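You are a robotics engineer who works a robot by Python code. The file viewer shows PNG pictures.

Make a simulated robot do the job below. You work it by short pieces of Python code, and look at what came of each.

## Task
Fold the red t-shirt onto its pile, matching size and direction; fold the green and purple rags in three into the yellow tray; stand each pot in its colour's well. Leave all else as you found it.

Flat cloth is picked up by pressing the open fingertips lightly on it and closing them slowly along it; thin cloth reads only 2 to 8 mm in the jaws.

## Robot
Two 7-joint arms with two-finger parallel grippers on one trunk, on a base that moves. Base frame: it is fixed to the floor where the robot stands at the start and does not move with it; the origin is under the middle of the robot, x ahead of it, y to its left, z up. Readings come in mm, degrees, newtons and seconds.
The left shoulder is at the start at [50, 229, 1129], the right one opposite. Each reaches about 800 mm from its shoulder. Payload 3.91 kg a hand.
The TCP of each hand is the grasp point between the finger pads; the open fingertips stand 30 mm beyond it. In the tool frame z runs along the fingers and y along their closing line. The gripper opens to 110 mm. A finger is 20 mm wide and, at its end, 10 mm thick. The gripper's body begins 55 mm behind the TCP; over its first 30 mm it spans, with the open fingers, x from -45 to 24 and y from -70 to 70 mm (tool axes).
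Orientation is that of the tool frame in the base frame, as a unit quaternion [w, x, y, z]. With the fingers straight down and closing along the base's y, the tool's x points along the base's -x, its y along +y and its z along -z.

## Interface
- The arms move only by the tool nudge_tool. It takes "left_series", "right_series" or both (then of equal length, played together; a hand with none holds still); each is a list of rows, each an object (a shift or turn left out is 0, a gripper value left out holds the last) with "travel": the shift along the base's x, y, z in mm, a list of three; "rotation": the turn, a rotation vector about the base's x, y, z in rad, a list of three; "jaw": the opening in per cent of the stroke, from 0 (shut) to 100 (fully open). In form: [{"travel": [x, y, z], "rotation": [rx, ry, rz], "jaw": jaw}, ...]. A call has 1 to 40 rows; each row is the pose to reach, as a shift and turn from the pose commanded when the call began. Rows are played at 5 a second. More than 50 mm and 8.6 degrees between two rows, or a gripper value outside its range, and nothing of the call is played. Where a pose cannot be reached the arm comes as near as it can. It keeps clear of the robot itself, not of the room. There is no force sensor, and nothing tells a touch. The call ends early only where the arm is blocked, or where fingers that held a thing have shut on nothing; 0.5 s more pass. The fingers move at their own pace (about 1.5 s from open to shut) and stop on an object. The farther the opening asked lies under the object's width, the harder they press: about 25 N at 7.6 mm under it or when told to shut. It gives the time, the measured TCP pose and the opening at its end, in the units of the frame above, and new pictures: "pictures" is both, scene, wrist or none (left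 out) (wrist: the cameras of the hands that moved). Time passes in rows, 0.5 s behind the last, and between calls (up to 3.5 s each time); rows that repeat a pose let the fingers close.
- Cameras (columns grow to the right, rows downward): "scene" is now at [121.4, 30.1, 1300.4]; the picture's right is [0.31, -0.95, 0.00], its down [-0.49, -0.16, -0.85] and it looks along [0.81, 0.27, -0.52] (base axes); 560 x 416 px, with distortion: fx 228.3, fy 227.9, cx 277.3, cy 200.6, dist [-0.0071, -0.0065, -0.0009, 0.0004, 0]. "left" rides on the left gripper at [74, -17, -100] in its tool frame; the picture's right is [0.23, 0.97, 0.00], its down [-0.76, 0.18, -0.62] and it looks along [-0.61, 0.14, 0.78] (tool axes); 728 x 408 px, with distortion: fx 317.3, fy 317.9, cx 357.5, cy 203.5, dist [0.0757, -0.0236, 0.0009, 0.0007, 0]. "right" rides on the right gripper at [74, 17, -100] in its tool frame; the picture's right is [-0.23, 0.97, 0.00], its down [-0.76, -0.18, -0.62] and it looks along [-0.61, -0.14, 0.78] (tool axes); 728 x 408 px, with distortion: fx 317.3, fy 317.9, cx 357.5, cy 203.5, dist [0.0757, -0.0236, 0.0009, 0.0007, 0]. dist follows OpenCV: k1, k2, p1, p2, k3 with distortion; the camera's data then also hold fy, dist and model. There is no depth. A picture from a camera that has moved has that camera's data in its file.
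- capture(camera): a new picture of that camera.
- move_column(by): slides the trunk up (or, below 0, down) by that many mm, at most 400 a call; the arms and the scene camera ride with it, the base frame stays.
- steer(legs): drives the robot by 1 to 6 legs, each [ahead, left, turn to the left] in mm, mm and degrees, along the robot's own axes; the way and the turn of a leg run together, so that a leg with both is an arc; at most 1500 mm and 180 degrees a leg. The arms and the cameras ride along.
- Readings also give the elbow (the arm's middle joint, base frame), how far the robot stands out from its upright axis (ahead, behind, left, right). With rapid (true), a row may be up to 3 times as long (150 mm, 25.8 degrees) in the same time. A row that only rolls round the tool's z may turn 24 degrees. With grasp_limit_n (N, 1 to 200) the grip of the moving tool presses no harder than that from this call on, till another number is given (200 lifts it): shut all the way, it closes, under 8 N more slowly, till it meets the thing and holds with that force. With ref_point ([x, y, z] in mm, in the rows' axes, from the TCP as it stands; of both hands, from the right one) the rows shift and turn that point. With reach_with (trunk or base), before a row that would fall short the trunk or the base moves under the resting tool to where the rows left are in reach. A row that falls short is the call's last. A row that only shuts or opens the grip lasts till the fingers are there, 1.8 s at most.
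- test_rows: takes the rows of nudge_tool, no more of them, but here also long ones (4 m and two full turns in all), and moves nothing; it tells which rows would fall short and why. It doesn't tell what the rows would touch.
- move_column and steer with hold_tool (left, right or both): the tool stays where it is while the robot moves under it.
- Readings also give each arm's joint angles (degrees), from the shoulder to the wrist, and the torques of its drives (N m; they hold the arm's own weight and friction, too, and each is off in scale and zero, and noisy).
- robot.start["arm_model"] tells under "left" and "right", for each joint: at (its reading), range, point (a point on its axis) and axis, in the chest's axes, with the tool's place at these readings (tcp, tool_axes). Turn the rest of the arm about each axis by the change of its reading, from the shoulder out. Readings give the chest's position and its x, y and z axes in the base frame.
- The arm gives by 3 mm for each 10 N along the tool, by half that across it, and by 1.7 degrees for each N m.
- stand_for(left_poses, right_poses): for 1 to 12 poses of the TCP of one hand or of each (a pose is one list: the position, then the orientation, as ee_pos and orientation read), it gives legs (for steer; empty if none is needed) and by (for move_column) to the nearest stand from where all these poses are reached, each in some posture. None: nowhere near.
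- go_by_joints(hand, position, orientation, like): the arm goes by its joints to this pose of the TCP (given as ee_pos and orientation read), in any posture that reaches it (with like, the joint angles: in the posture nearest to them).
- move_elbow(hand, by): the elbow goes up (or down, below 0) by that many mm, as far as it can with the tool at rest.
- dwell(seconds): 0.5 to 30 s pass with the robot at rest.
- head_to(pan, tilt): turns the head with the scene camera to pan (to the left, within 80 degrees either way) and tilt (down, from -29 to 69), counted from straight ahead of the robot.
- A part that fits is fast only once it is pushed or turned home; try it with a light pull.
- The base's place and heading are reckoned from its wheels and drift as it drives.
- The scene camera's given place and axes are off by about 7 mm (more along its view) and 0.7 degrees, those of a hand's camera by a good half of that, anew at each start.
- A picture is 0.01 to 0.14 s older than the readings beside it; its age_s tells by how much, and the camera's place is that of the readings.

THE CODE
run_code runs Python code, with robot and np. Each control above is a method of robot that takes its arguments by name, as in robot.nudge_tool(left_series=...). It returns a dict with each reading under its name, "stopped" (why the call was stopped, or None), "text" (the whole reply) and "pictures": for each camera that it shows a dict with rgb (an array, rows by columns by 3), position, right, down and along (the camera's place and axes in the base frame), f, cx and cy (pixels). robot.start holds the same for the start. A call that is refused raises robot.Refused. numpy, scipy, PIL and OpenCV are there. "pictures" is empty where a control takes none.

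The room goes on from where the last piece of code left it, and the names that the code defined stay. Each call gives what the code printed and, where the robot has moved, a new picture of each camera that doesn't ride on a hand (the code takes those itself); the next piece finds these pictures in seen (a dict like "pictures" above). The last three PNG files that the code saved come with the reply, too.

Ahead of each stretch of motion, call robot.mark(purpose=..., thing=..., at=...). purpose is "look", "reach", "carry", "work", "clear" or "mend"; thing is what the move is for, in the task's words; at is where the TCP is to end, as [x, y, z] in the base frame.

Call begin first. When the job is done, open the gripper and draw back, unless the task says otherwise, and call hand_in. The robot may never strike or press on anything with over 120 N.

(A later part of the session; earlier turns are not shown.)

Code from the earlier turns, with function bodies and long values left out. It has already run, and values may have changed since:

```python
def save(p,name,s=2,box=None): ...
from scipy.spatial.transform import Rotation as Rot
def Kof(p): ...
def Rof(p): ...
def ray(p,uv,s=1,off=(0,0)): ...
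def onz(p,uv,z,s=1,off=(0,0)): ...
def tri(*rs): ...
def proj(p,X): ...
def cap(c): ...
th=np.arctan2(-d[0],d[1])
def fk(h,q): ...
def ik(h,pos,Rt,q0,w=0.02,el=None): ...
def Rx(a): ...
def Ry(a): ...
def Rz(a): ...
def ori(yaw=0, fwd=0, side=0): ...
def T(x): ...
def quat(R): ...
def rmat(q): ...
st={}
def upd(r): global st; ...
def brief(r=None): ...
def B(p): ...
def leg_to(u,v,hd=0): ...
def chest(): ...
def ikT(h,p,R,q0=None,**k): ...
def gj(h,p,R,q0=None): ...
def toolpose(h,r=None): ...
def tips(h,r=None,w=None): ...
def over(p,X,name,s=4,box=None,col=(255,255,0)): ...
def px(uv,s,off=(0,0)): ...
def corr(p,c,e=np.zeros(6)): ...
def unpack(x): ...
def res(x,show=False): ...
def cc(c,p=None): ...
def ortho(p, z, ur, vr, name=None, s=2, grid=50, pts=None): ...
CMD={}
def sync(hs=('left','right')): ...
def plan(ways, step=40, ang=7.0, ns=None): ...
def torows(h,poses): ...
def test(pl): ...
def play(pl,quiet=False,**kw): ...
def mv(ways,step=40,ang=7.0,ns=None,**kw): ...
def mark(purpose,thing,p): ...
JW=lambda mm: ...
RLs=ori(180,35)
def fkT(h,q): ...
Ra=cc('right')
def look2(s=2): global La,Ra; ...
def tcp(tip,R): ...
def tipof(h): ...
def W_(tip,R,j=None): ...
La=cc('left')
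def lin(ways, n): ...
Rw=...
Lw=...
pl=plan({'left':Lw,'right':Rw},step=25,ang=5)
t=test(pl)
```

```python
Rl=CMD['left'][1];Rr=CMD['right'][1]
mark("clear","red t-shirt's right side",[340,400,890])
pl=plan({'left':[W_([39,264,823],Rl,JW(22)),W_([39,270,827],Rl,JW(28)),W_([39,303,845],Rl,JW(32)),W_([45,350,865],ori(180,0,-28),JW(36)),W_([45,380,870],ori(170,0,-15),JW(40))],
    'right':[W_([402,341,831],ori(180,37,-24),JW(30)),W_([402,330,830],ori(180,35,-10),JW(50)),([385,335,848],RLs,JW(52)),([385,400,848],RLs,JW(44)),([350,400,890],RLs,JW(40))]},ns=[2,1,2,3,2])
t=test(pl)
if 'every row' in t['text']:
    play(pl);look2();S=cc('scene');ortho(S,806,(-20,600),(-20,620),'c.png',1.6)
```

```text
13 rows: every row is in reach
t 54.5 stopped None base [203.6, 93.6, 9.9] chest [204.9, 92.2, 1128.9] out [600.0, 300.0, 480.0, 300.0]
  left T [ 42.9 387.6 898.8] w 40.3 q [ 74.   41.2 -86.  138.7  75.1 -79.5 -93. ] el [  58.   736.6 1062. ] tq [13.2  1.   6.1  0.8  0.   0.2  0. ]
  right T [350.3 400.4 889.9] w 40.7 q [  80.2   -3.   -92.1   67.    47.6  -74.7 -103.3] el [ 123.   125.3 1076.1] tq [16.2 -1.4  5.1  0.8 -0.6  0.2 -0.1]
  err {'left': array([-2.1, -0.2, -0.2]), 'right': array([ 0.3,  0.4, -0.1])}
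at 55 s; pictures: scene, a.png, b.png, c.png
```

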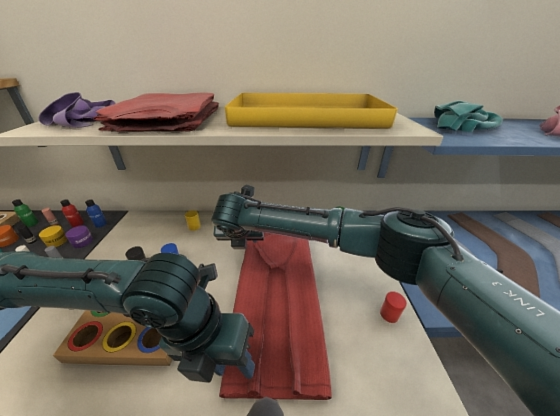

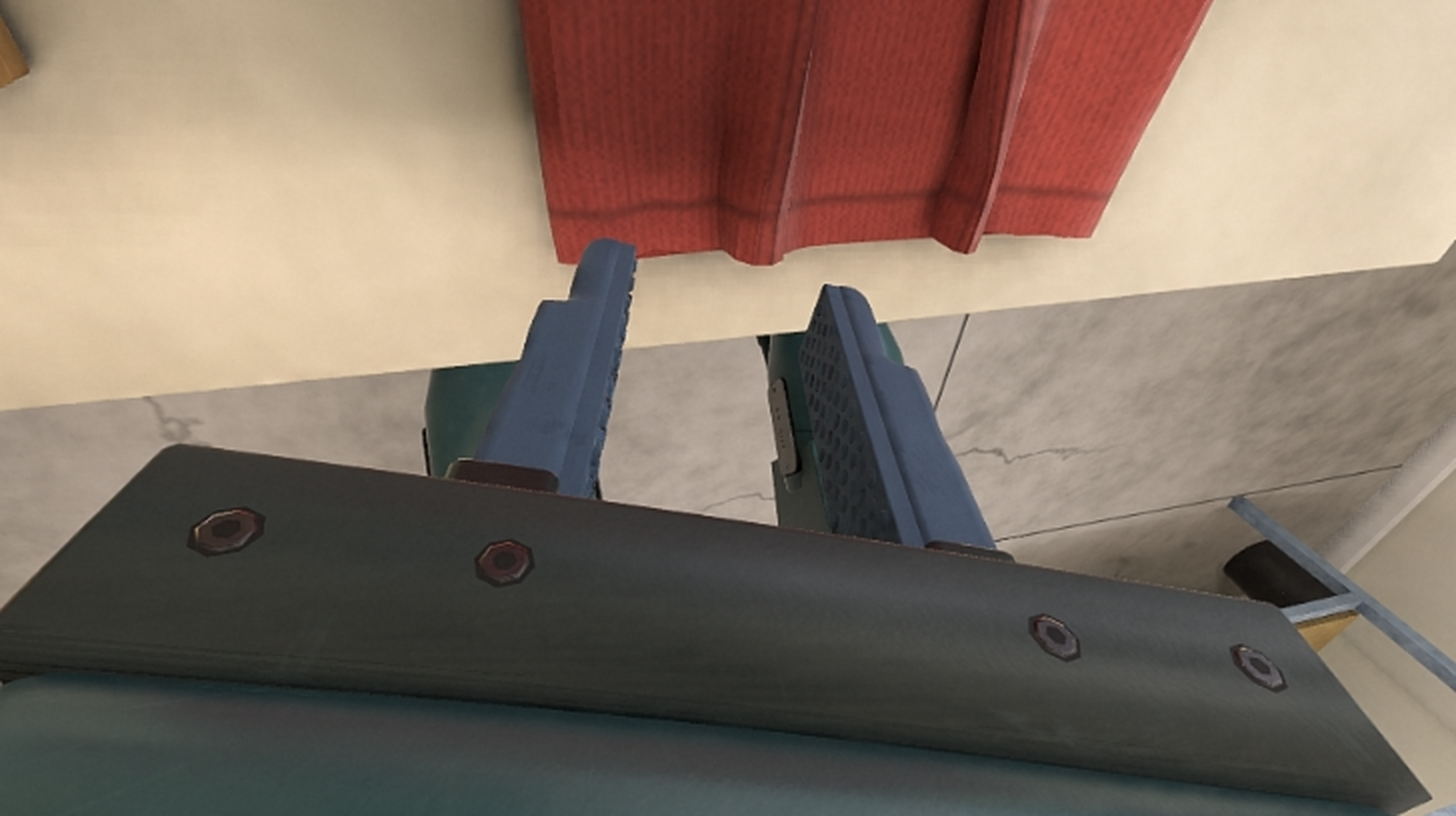

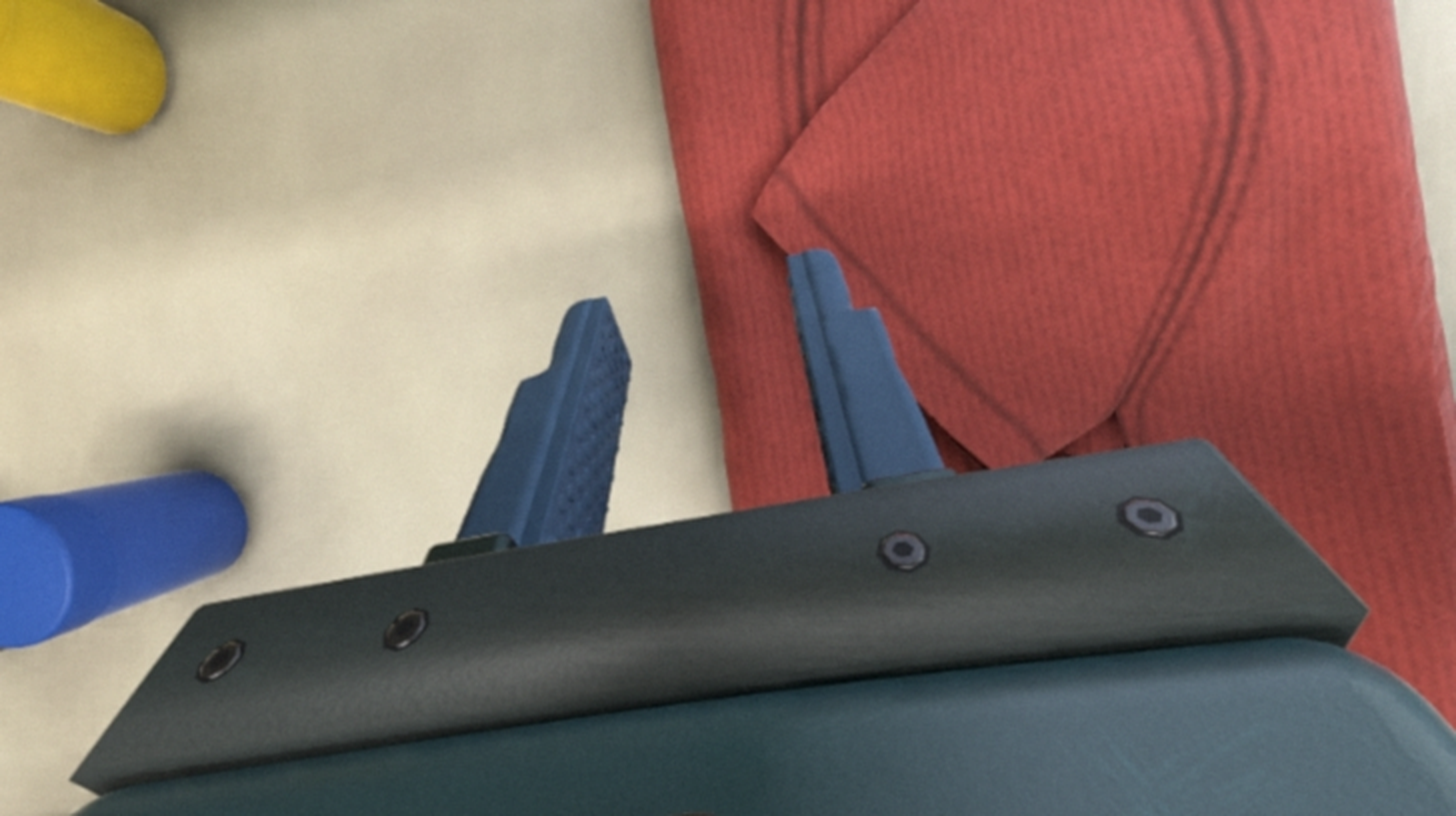

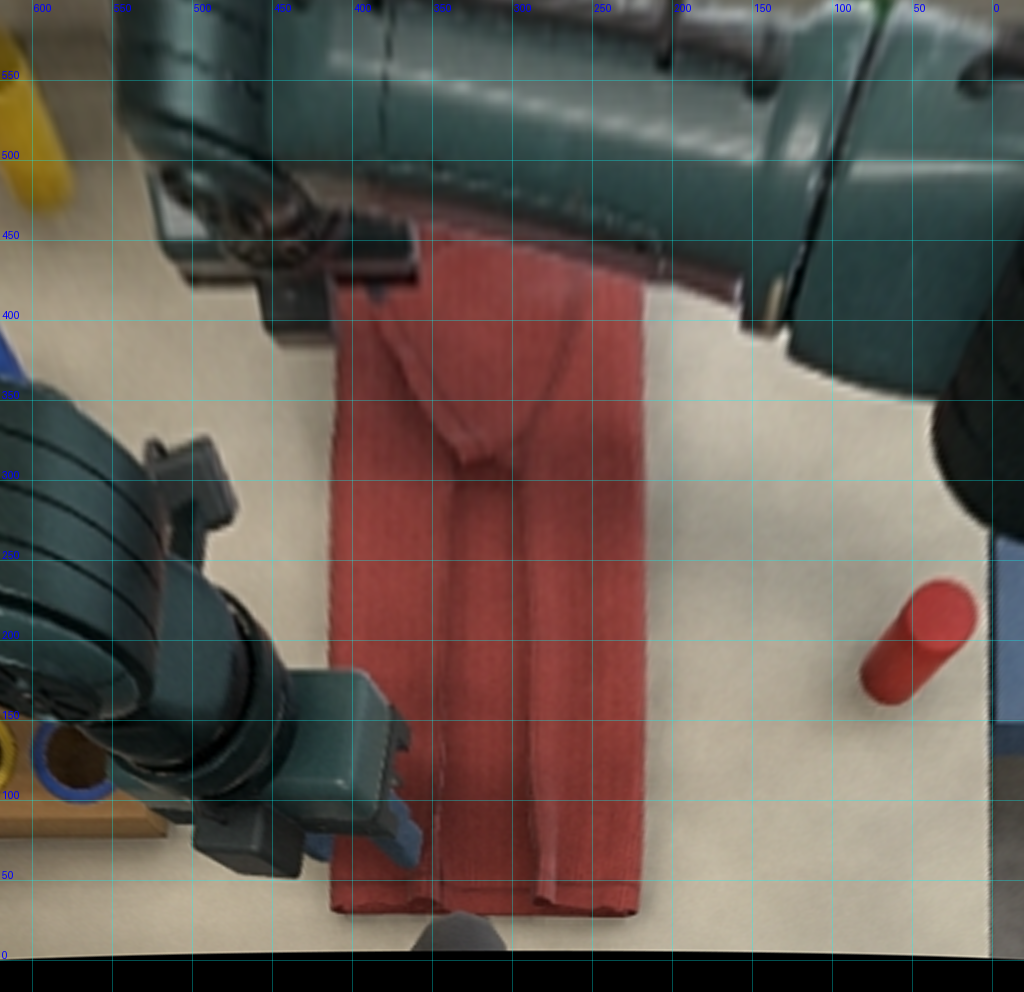

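```python
RLu=ori(-90);RRu=ori(90)
mark("reach","red t-shirt's hem",[80,317,831])
pl=plan({'left':[([76,325,870],ori(-120),JW(14)),([80,317,845],RLu,JW(6)),([80,317,831.5],RLu,None)],
         'right':[([325,230,880],ori(120,14),None),([320,200,875],ori(90,4),None),([320,198,875],ori(90,3),None)]},ns=[0,0,2],ang=8)
t=test(pl)
if 'every row' in t['text']:
    play(pl)
```

```text
15 rows: every row is in reach
t 58.0 stopped None base [203.6, 93.6, 9.9] chest [204.9, 92.3, 1128.2] out [600.0, 300.0, 350.0, 400.0]
  left T [ 79.  316.7 833.6] w 0.0 q [ 65.3  16.4 -87.5 114.7  66.5 -95.6   7.3] el [  96.5  615.7 1002.1] tq [12.8 -1.1  4.5  1.1  0.  -0.1  0.1]
  right T [319.7 198.1 875. ] w 40.7 q [ 70.2  22.8 -69.8  75.9  67.  -94.6 -41.8] el [  97.1  -13.  1035.8] tq [16.4 -0.3  5.   2.  -0.1  0.1 -0.1]
  err {'left': array([-1. , -0.3,  2.1]), 'right': array([-0.3,  0.1,  0. ])}
at 58 s; pictures: scene
```

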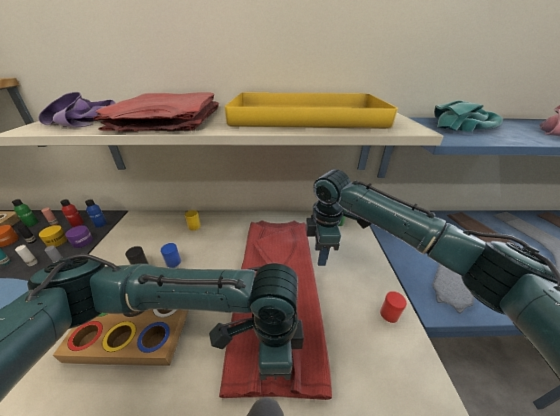

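```python
mark("work","slide the red t-shirt to the table's edge",[10,317,831.5])
mv({'left':[([9,317,831.5],None,None),([9,317,834],None,None),([30,335,875],None,JW(25))]},ns=[6,1,2])
look2();S=cc('scene');ortho(S,806,(-20,600),(-20,620),'c.png',1.6)
```

```text
t 60.4 stopped None base [203.6, 93.6, 9.9] chest [205.0, 92.4, 1128.6] out [600.0, 300.0, 360.0, 400.0]
  left T [ 27.9 334.8 875.3] w 25.4 q [ 70.2  17.6 -87.7 127.7  72.7 -98.7  19. ] el [ 104.5  622.5 1026.9] tq [14.3 -0.4  6.4  1.5  0.1 -0.1  0.1]
  right T [319.8 198.2 874.4] w 40.7 q [ 70.2  22.8 -69.8  75.8  67.  -94.6 -41.9] el [  97.1  -13.  1035.8] tq [17.1  0.2  5.4  2.3  0.  -0.  -0.1]
  err {'left': array([-2.1, -0.2,  0.3])}
at 60 s; pictures: scene, a.png, b.png, c.png
```

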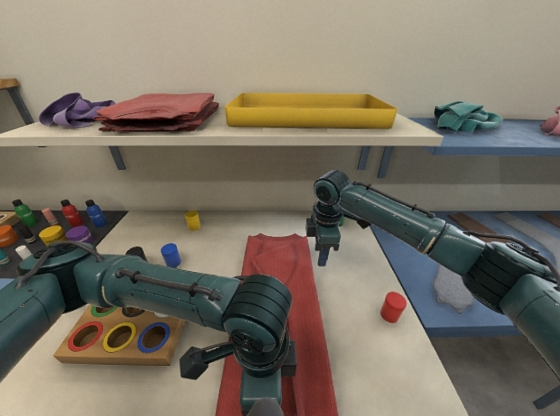

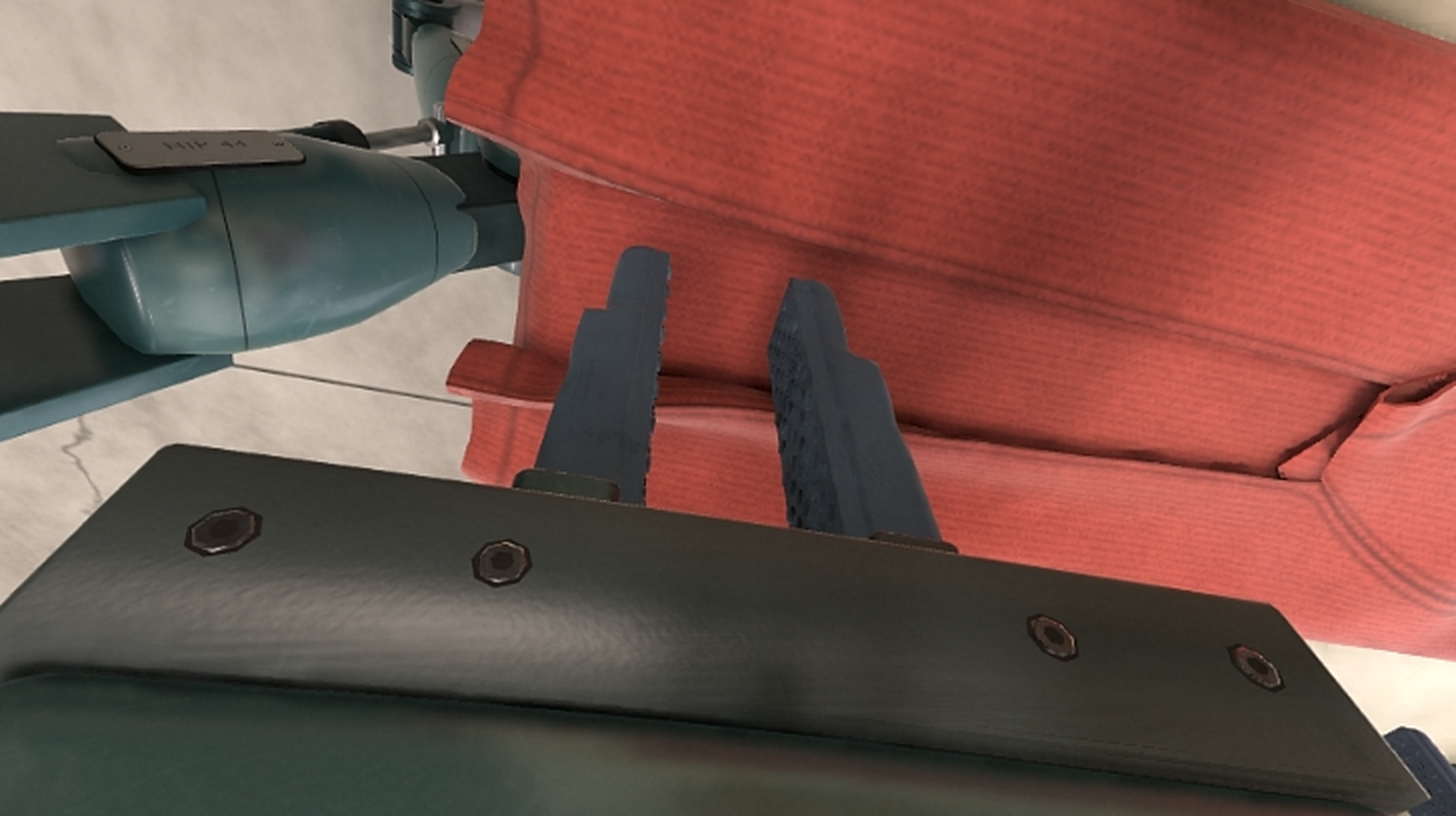

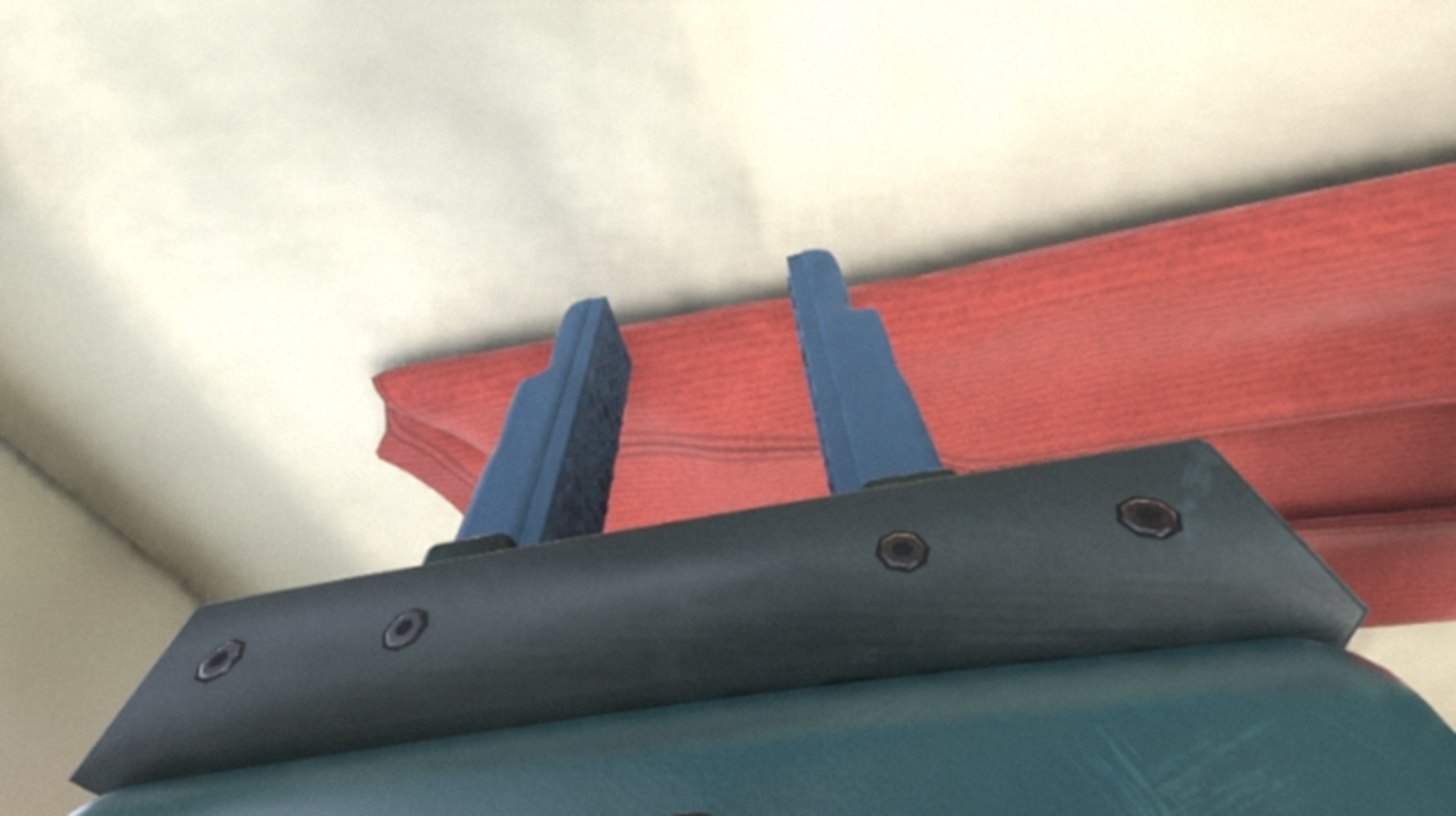

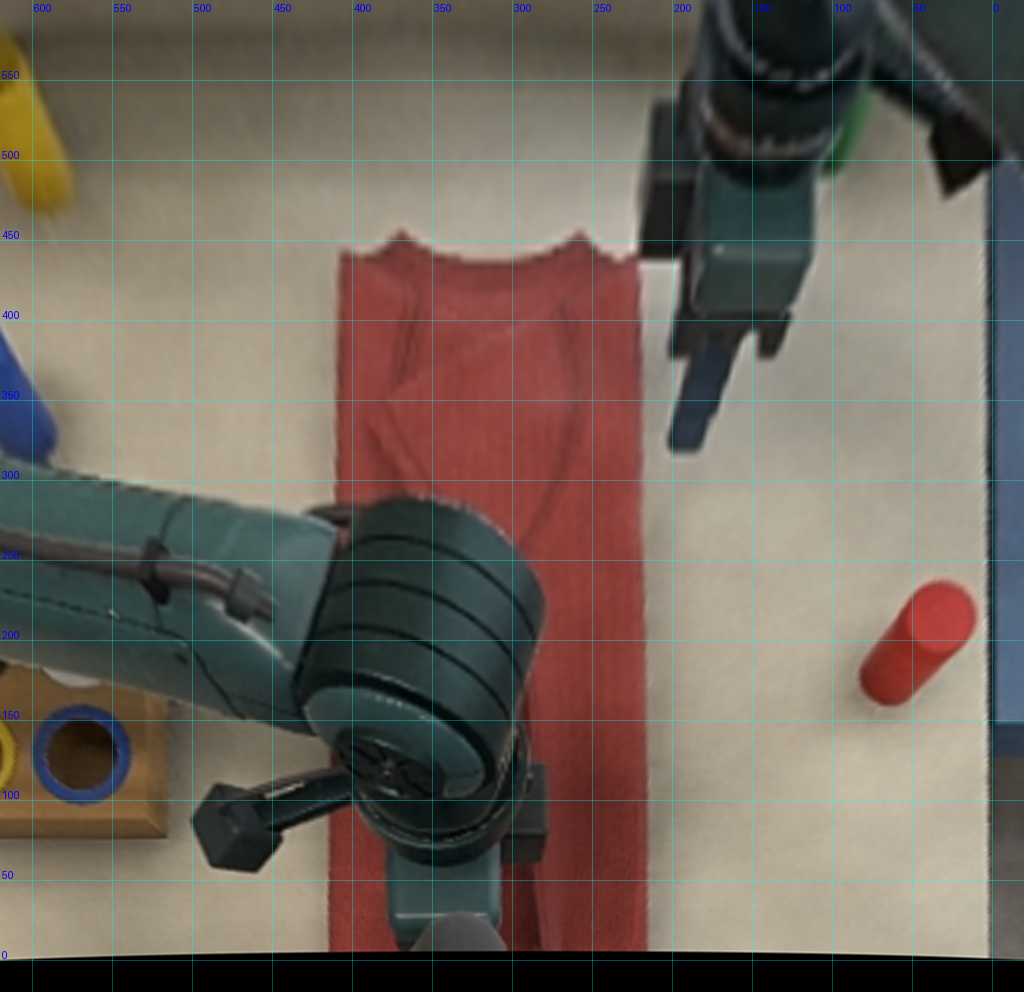

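```python
def drive(legs,**k):
    r=upd(robot.steer(legs=legs,**k));sync();brief();x,y,a=st['robot x, y, heading'];print('  base T',T([x,y,0]),a-np.degrees(th));return r
mark("reach","red t-shirt's shoulders",[414,398,865])
drive([[55,0,0]])
pl=plan({'left':[([250,410,878],None,JW(37)),([414,398,862],RLu,JW(37))],'right':[([400,215,870],ori(90,1),JW(37)),([414,231,862],RRu,JW(37))]})
t=test(pl)
if 'every row' in t['text']:
    play(pl);look2();ortho(La,808,(330,500),(280,480),'a.png',4);ortho(Ra,808,(330,500),(150,350),'b.png',4)
```

```text
t 61.6 stopped None base [254.4, 100.3, 10.1] chest [258.7, 101.7, 1128.5] out [600.0, 300.0, 360.0, 400.0]
  left T [ 82.6 334.1 874.9] w 25.4 q [ 70.2  17.5 -87.7 127.6  72.6 -98.7  19. ] el [ 159.4  620.9 1027.1] tq [13.4 -0.9  6.   1.4  0.  -0.1  0. ]
  right T [374.2 197.4 874.8] w 40.7 q [ 70.2  22.8 -69.8  75.9  67.  -94.6 -41.8] el [ 150.9  -13.8 1036. ] tq [16.3  0.5  4.9  2.1 -0.1  0.1 -0.1]
  base T [-180.2  318.3    0. ] -0.07435091950280182
10 rows: every row is in reach
t 64.1 stopped None base [254.7, 100.4, 10.1] chest [258.5, 101.5, 1127.6] out [650.0, 300.0, 330.0, 330.0]
  left T [414.5 398.9 862.5] w 37.4 q [ 78.4  10.3 -81.7  52.3  77.3 -87.9 -48.3] el [ 177.9  582.9 1068. ] tq [22.6 -0.3  5.5  1.2 -0.1  0.   0.1]
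  right T [413.9 231.2 862.2] w 37.6 q [ 73.4   9.9 -70.6  53.   67.1 -92.8 -50.5] el [ 171.2   53.7 1046. ] tq [18.2  0.2  4.   2.5 -0.1  0.1 -0. ]
  err {'left': array([0.5, 0.9, 0.5]), 'right': array([-0.1,  0.2,  0.2])}
at 64 s; pictures: scene, a.png, b.png
```

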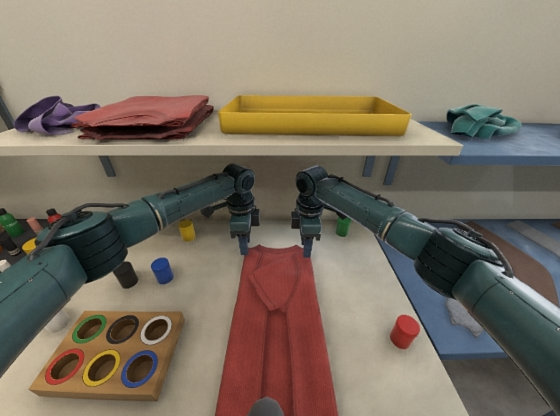

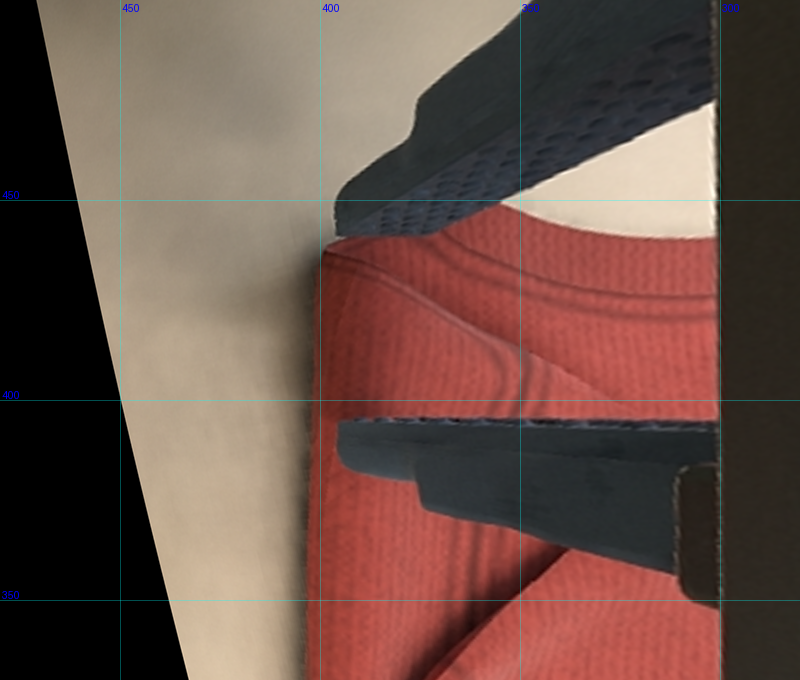

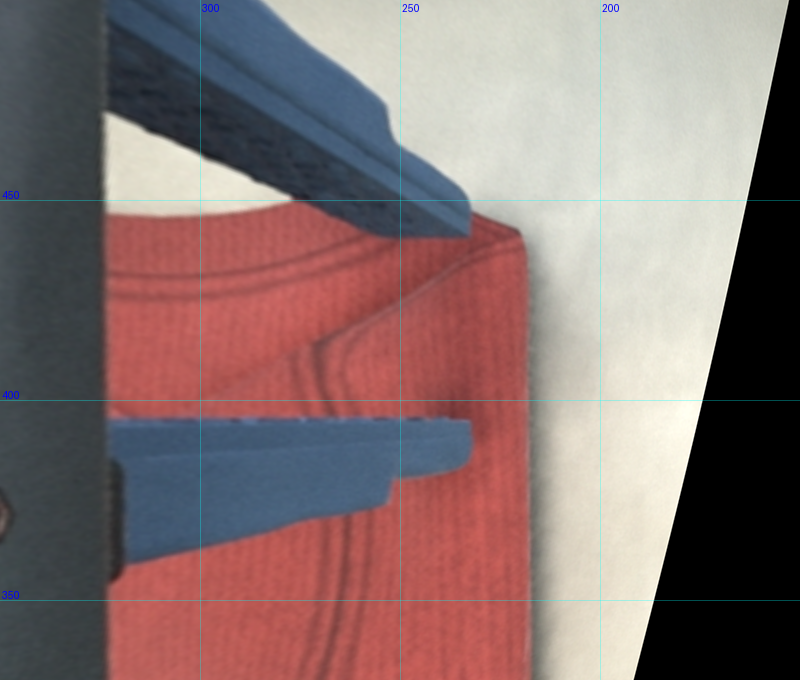

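```python
mv({'left':[([411,390,846],None,None),([410,390,834],None,None)],'right':[([415,229,846],None,None),([415,229,836],None,None)]},ns=[1,2])
```

```text
t 65.2 stopped None base [254.8, 100.4, 10.1] chest [258.2, 101.4, 1127.7] out [650.0, 300.0, 330.0, 330.0]
  left T [409.5 390.4 835.8] w 37.3 q [ 75.7   9.2 -82.3  51.6  75.6 -85.3 -47.6] el [ 175.6  577.3 1053.9] tq [20.7 -0.3  4.7  1.   0.1 -0.2  0. ]
  right T [415.8 229.  839. ] w 36.7 q [ 71.6   8.9 -70.9  50.   66.1 -90.3 -52.1] el [ 169.2   59.2 1036.1] tq [14.8 -0.8  2.6  1.9  0.1 -0.  -0.1]
  err {'left': array([-0.5,  0.4,  1.8]), 'right': array([0.8, 0. , 3. ])}
at 65 s; pictures: scene
```

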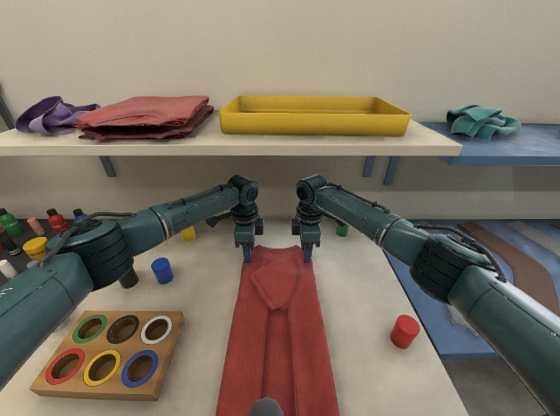

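```python
mark("work","pinch the red t-shirt's shoulders",[395,390,833])
play(lin({'left':[([395,390,833],None,0),(None,None,0)],'right':[([400,229,836],None,0),(None,None,0)]},[7,1]))
look2()
```

```text
t 67.4 stopped None base [254.7, 100.4, 10.1] chest [258.1, 101.4, 1127.6] out [630.0, 300.0, 340.0, 340.0]
  left T [394.9 389.7 835.2] w 4.1 q [ 75.   11.9 -82.3  58.1  75.1 -85.7 -44.1] el [ 172.   591.1 1051. ] tq [18.1  0.5  4.8  0.7  0.  -0.2  0. ]
  right T [399.9 230.3 839.1] w 4.1 q [ 70.1  11.9 -70.9  57.5  65.7 -91.4 -48.1] el [ 164.4   43.9 1029.1] tq [14.  -0.8  3.1  1.7  0.1 -0.3 -0.1]
  err {'left': array([-0.1, -0.3,  2.2]), 'right': array([-0.1,  1.3,  3.1])}
at 67 s; pictures: scene, a.png, b.png
```

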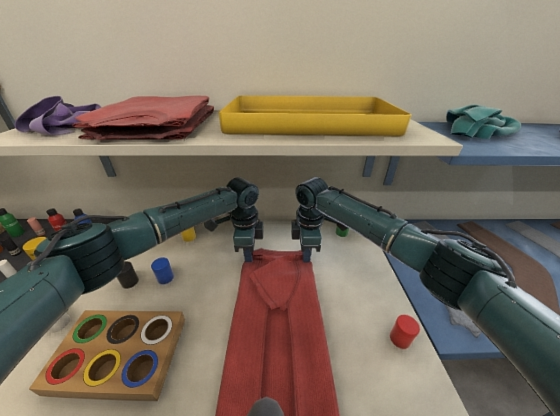

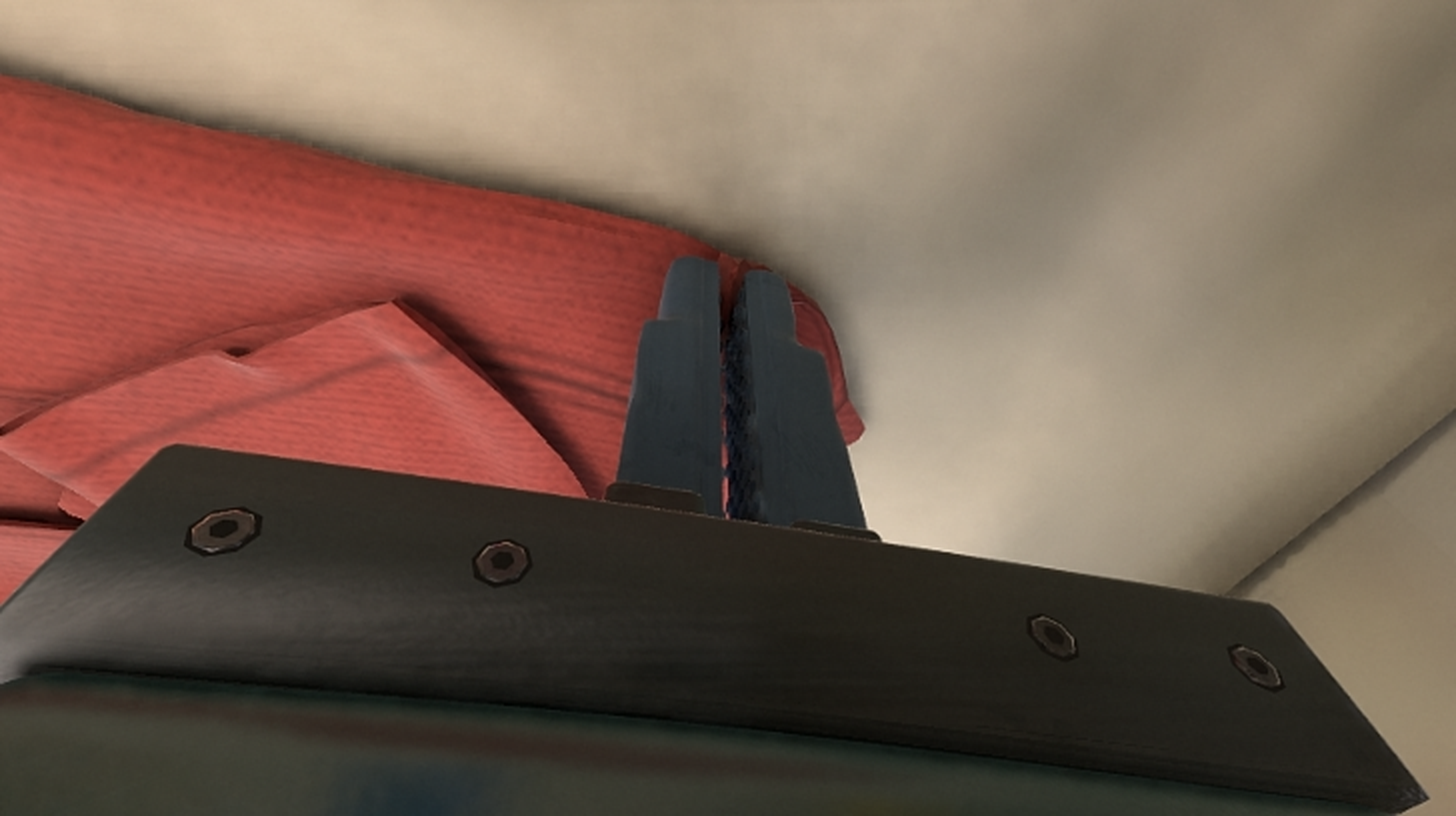

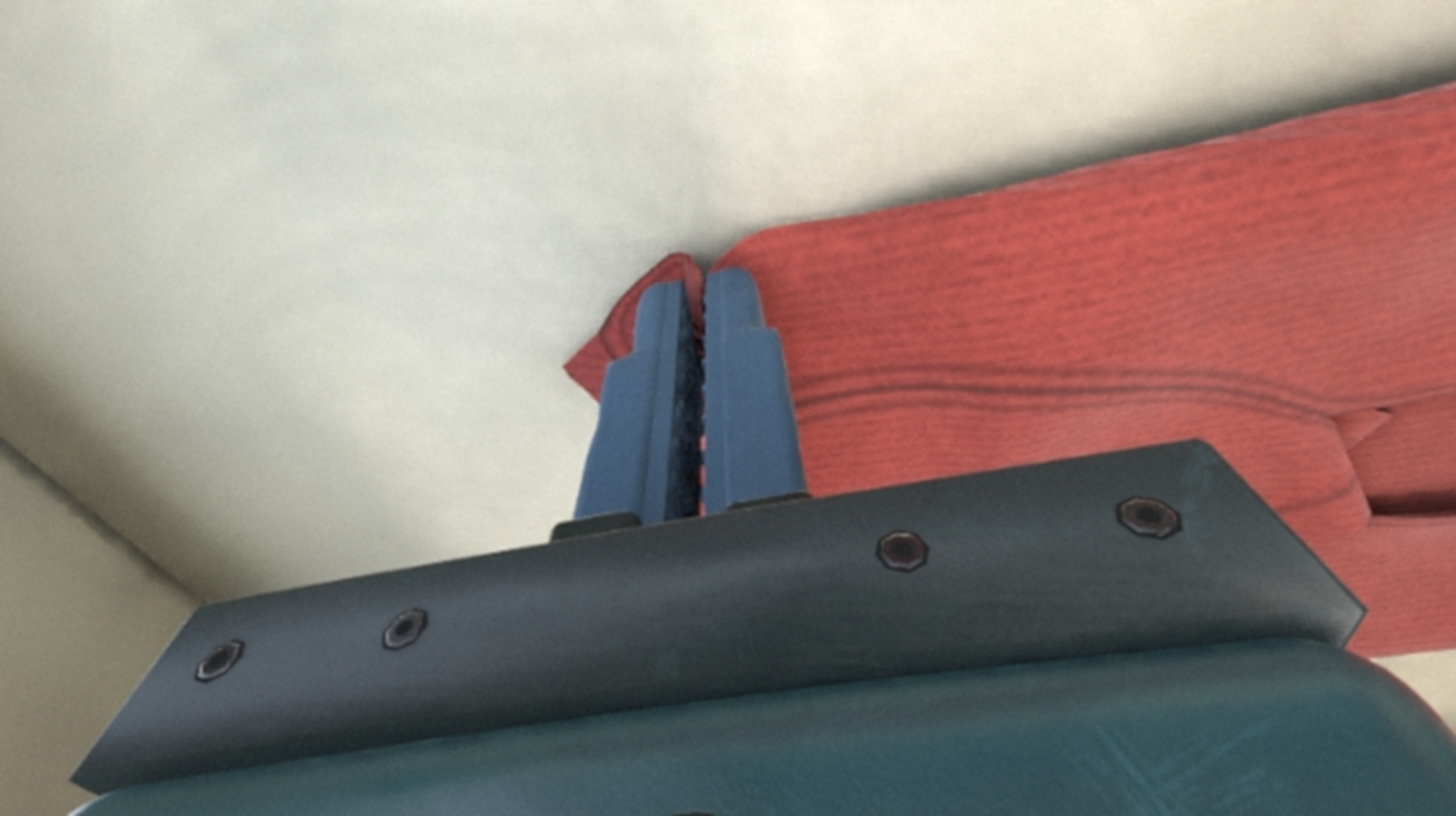

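```python
def both(u,z,a,j=None,vl=390,vr=229,du=5,dz=3):
    return W_([u,vl,z],ori(-90,a),j),W_([u+du,vr,z+dz],ori(90,a),j)
def two(L): return {'left':[x[0] for x in L],'right':[x[1] for x in L]}
pl=plan(two([both(390,830,7),both(378,862,22),both(360,888,36),both(340,905,45)]),step=25,ang=6);t=test(pl)
if 'every row' in t['text']:
    mark("work","fold the red t-shirt in half",[0,390,845]);play(pl);look2();save(cc('scene'),'c.png',4,(150,150,410,416))
```

```text
10 rows: every row is in reach
t 69.8 stopped None base [254.7, 100.4, 10.1] chest [258.7, 101.5, 1127.9] out [530.0, 300.0, 430.0, 440.0]
  left T [318.8 390.1 926.8] w 3.8 q [ 79.2  30.8 -91.5 116.9  33.5 -86.   -0.8] el [ 146.8  688.1 1075.8] tq [16.3 -0.4  7.2  0.6 -0.7 -0.  -0. ]
  right T [323.6 229.1 930.2] w 3.8 q [ 67.3  32.8 -77.6 117.5  28.6 -89.6 -11.9] el [ 124.7  -62.9 1027.2] tq [13.1 -0.1  5.4  1.8 -0.7  0.2 -0.1]
  err {'left': array([0. , 0.1, 0.6]), 'right': array([-0.1,  0.1,  1. ])}
at 70 s; pictures: scene, a.png, b.png, c.png
```

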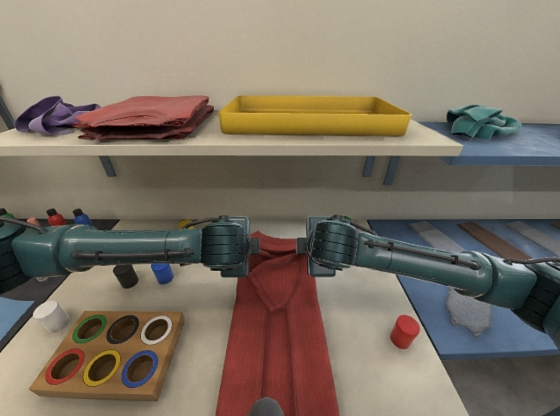

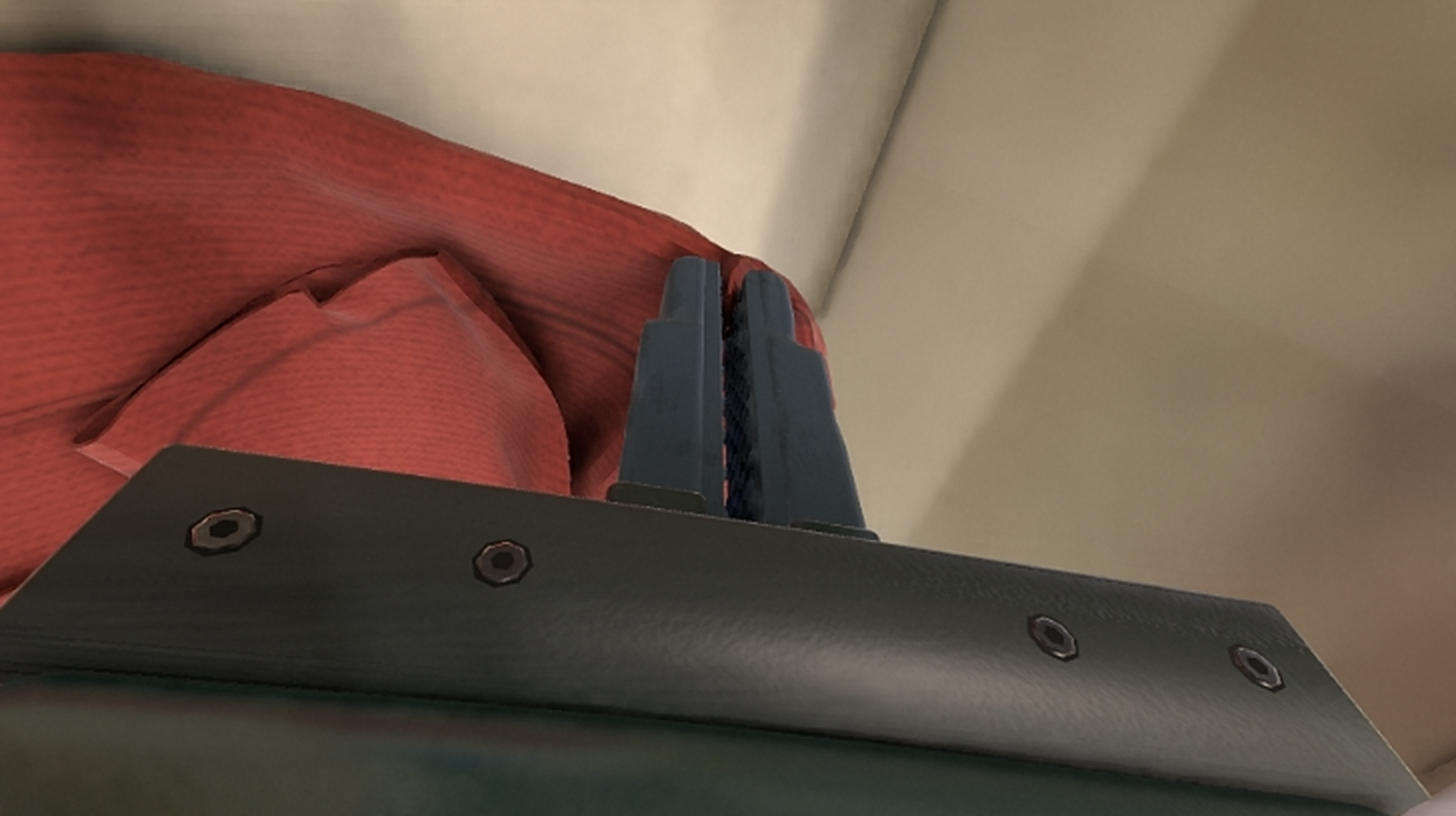

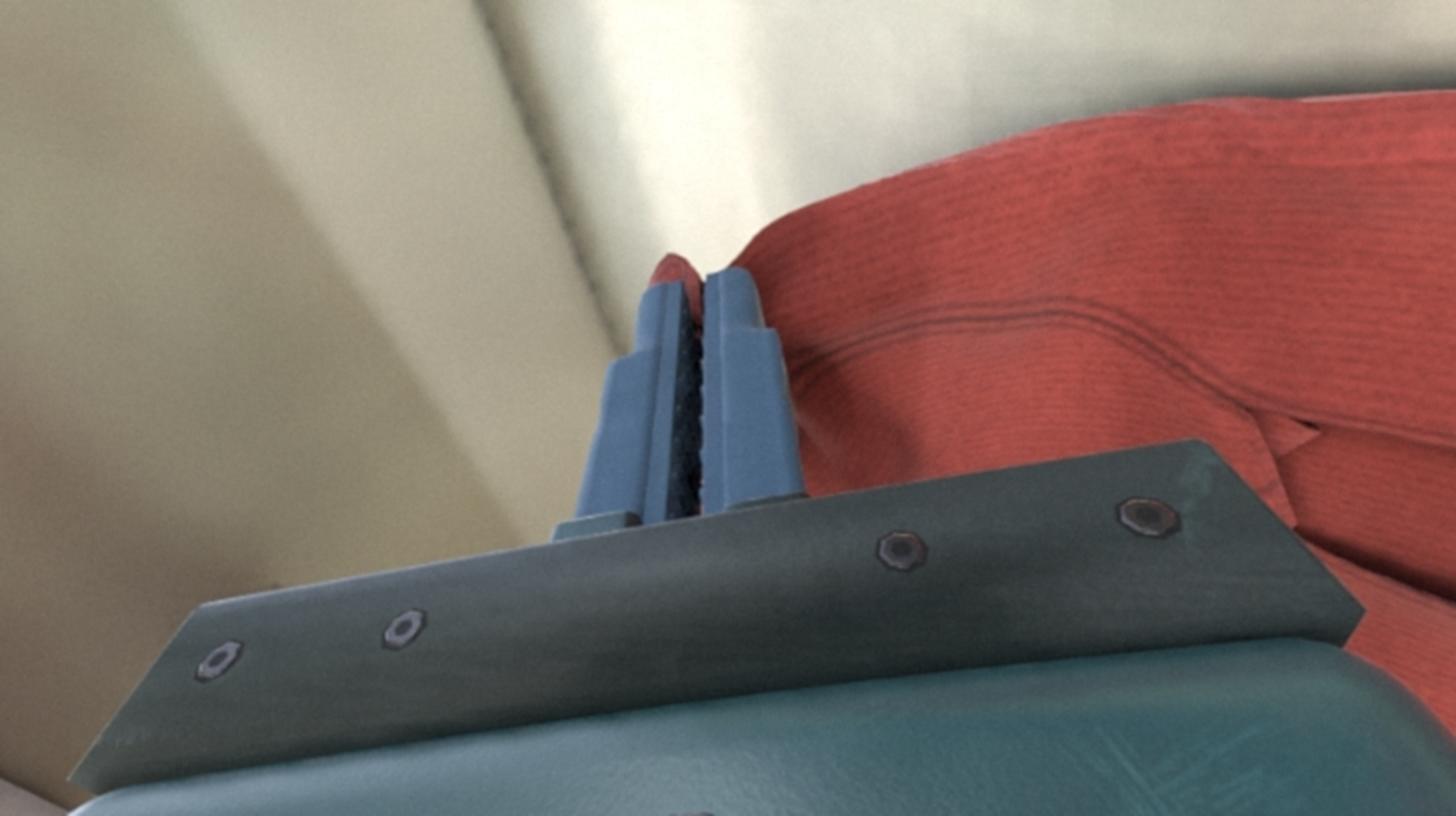

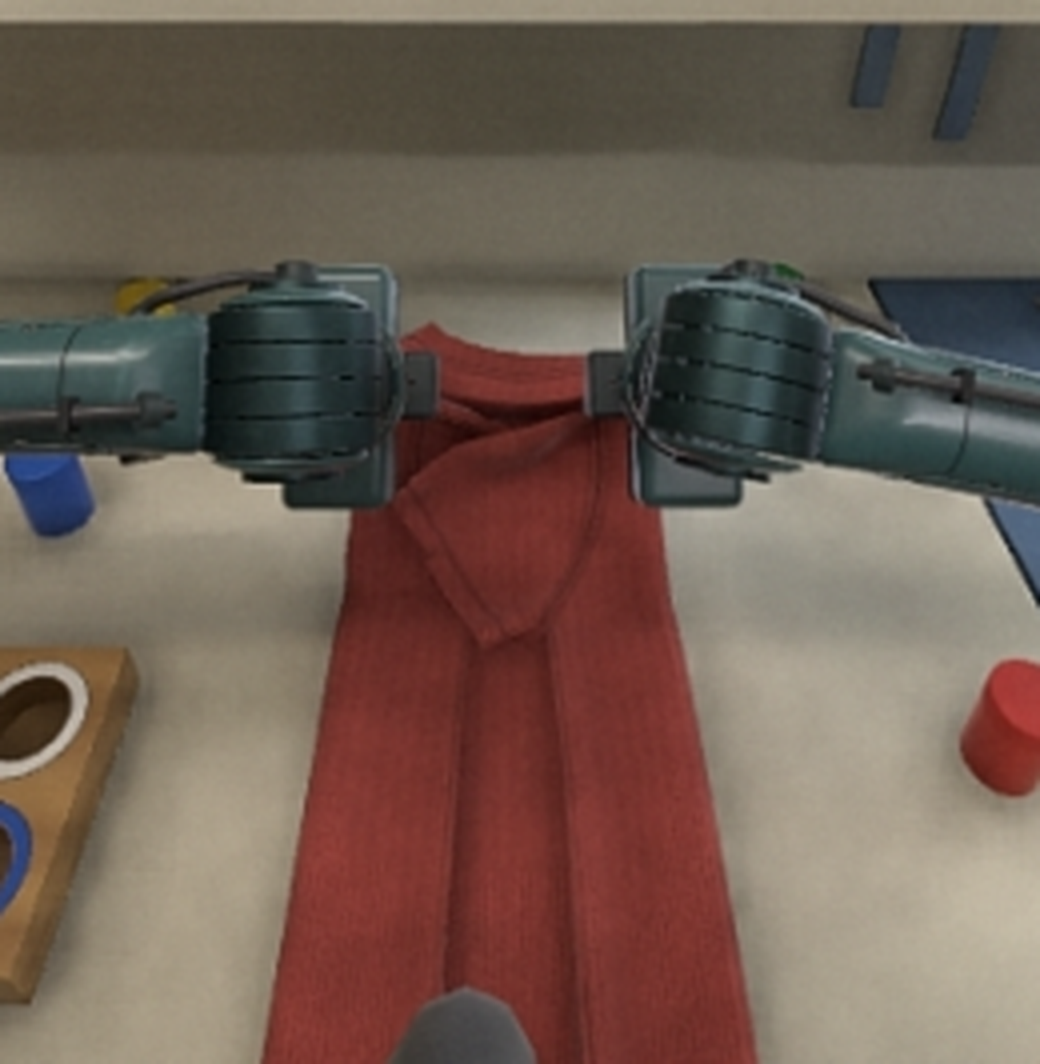

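```python
drive([[-270,0,0]]);look2();save(cc('scene'),'c.png',4,(150,150,410,416))
```

```text
t 72.1 stopped None base [-3.1, 54.6, 9.7] chest [-4.9, 55.3, 1128.0] out [530.0, 300.0, 430.0, 440.0]
  left T [ 51.7 389.7 926.7] w 3.8 q [ 79.2  30.8 -91.5 116.8  33.7 -86.   -1. ] el [-119.4  688.3 1076. ] tq [16.9  0.2  7.1  0.7 -0.8 -0.1  0.1]
  right T [ 56.2 228.7 930.1] w 3.8 q [ 67.3  32.8 -77.6 117.4  28.7 -89.5 -12.1] el [-143.1  -62.4 1027. ] tq [13.5  0.5  5.6  2.2 -0.8  0.1 -0.1]
  base T [-441.7  318.8    0. ] -0.47435091950280217
at 72 s; pictures: scene, a.png, b.png, c.png
```

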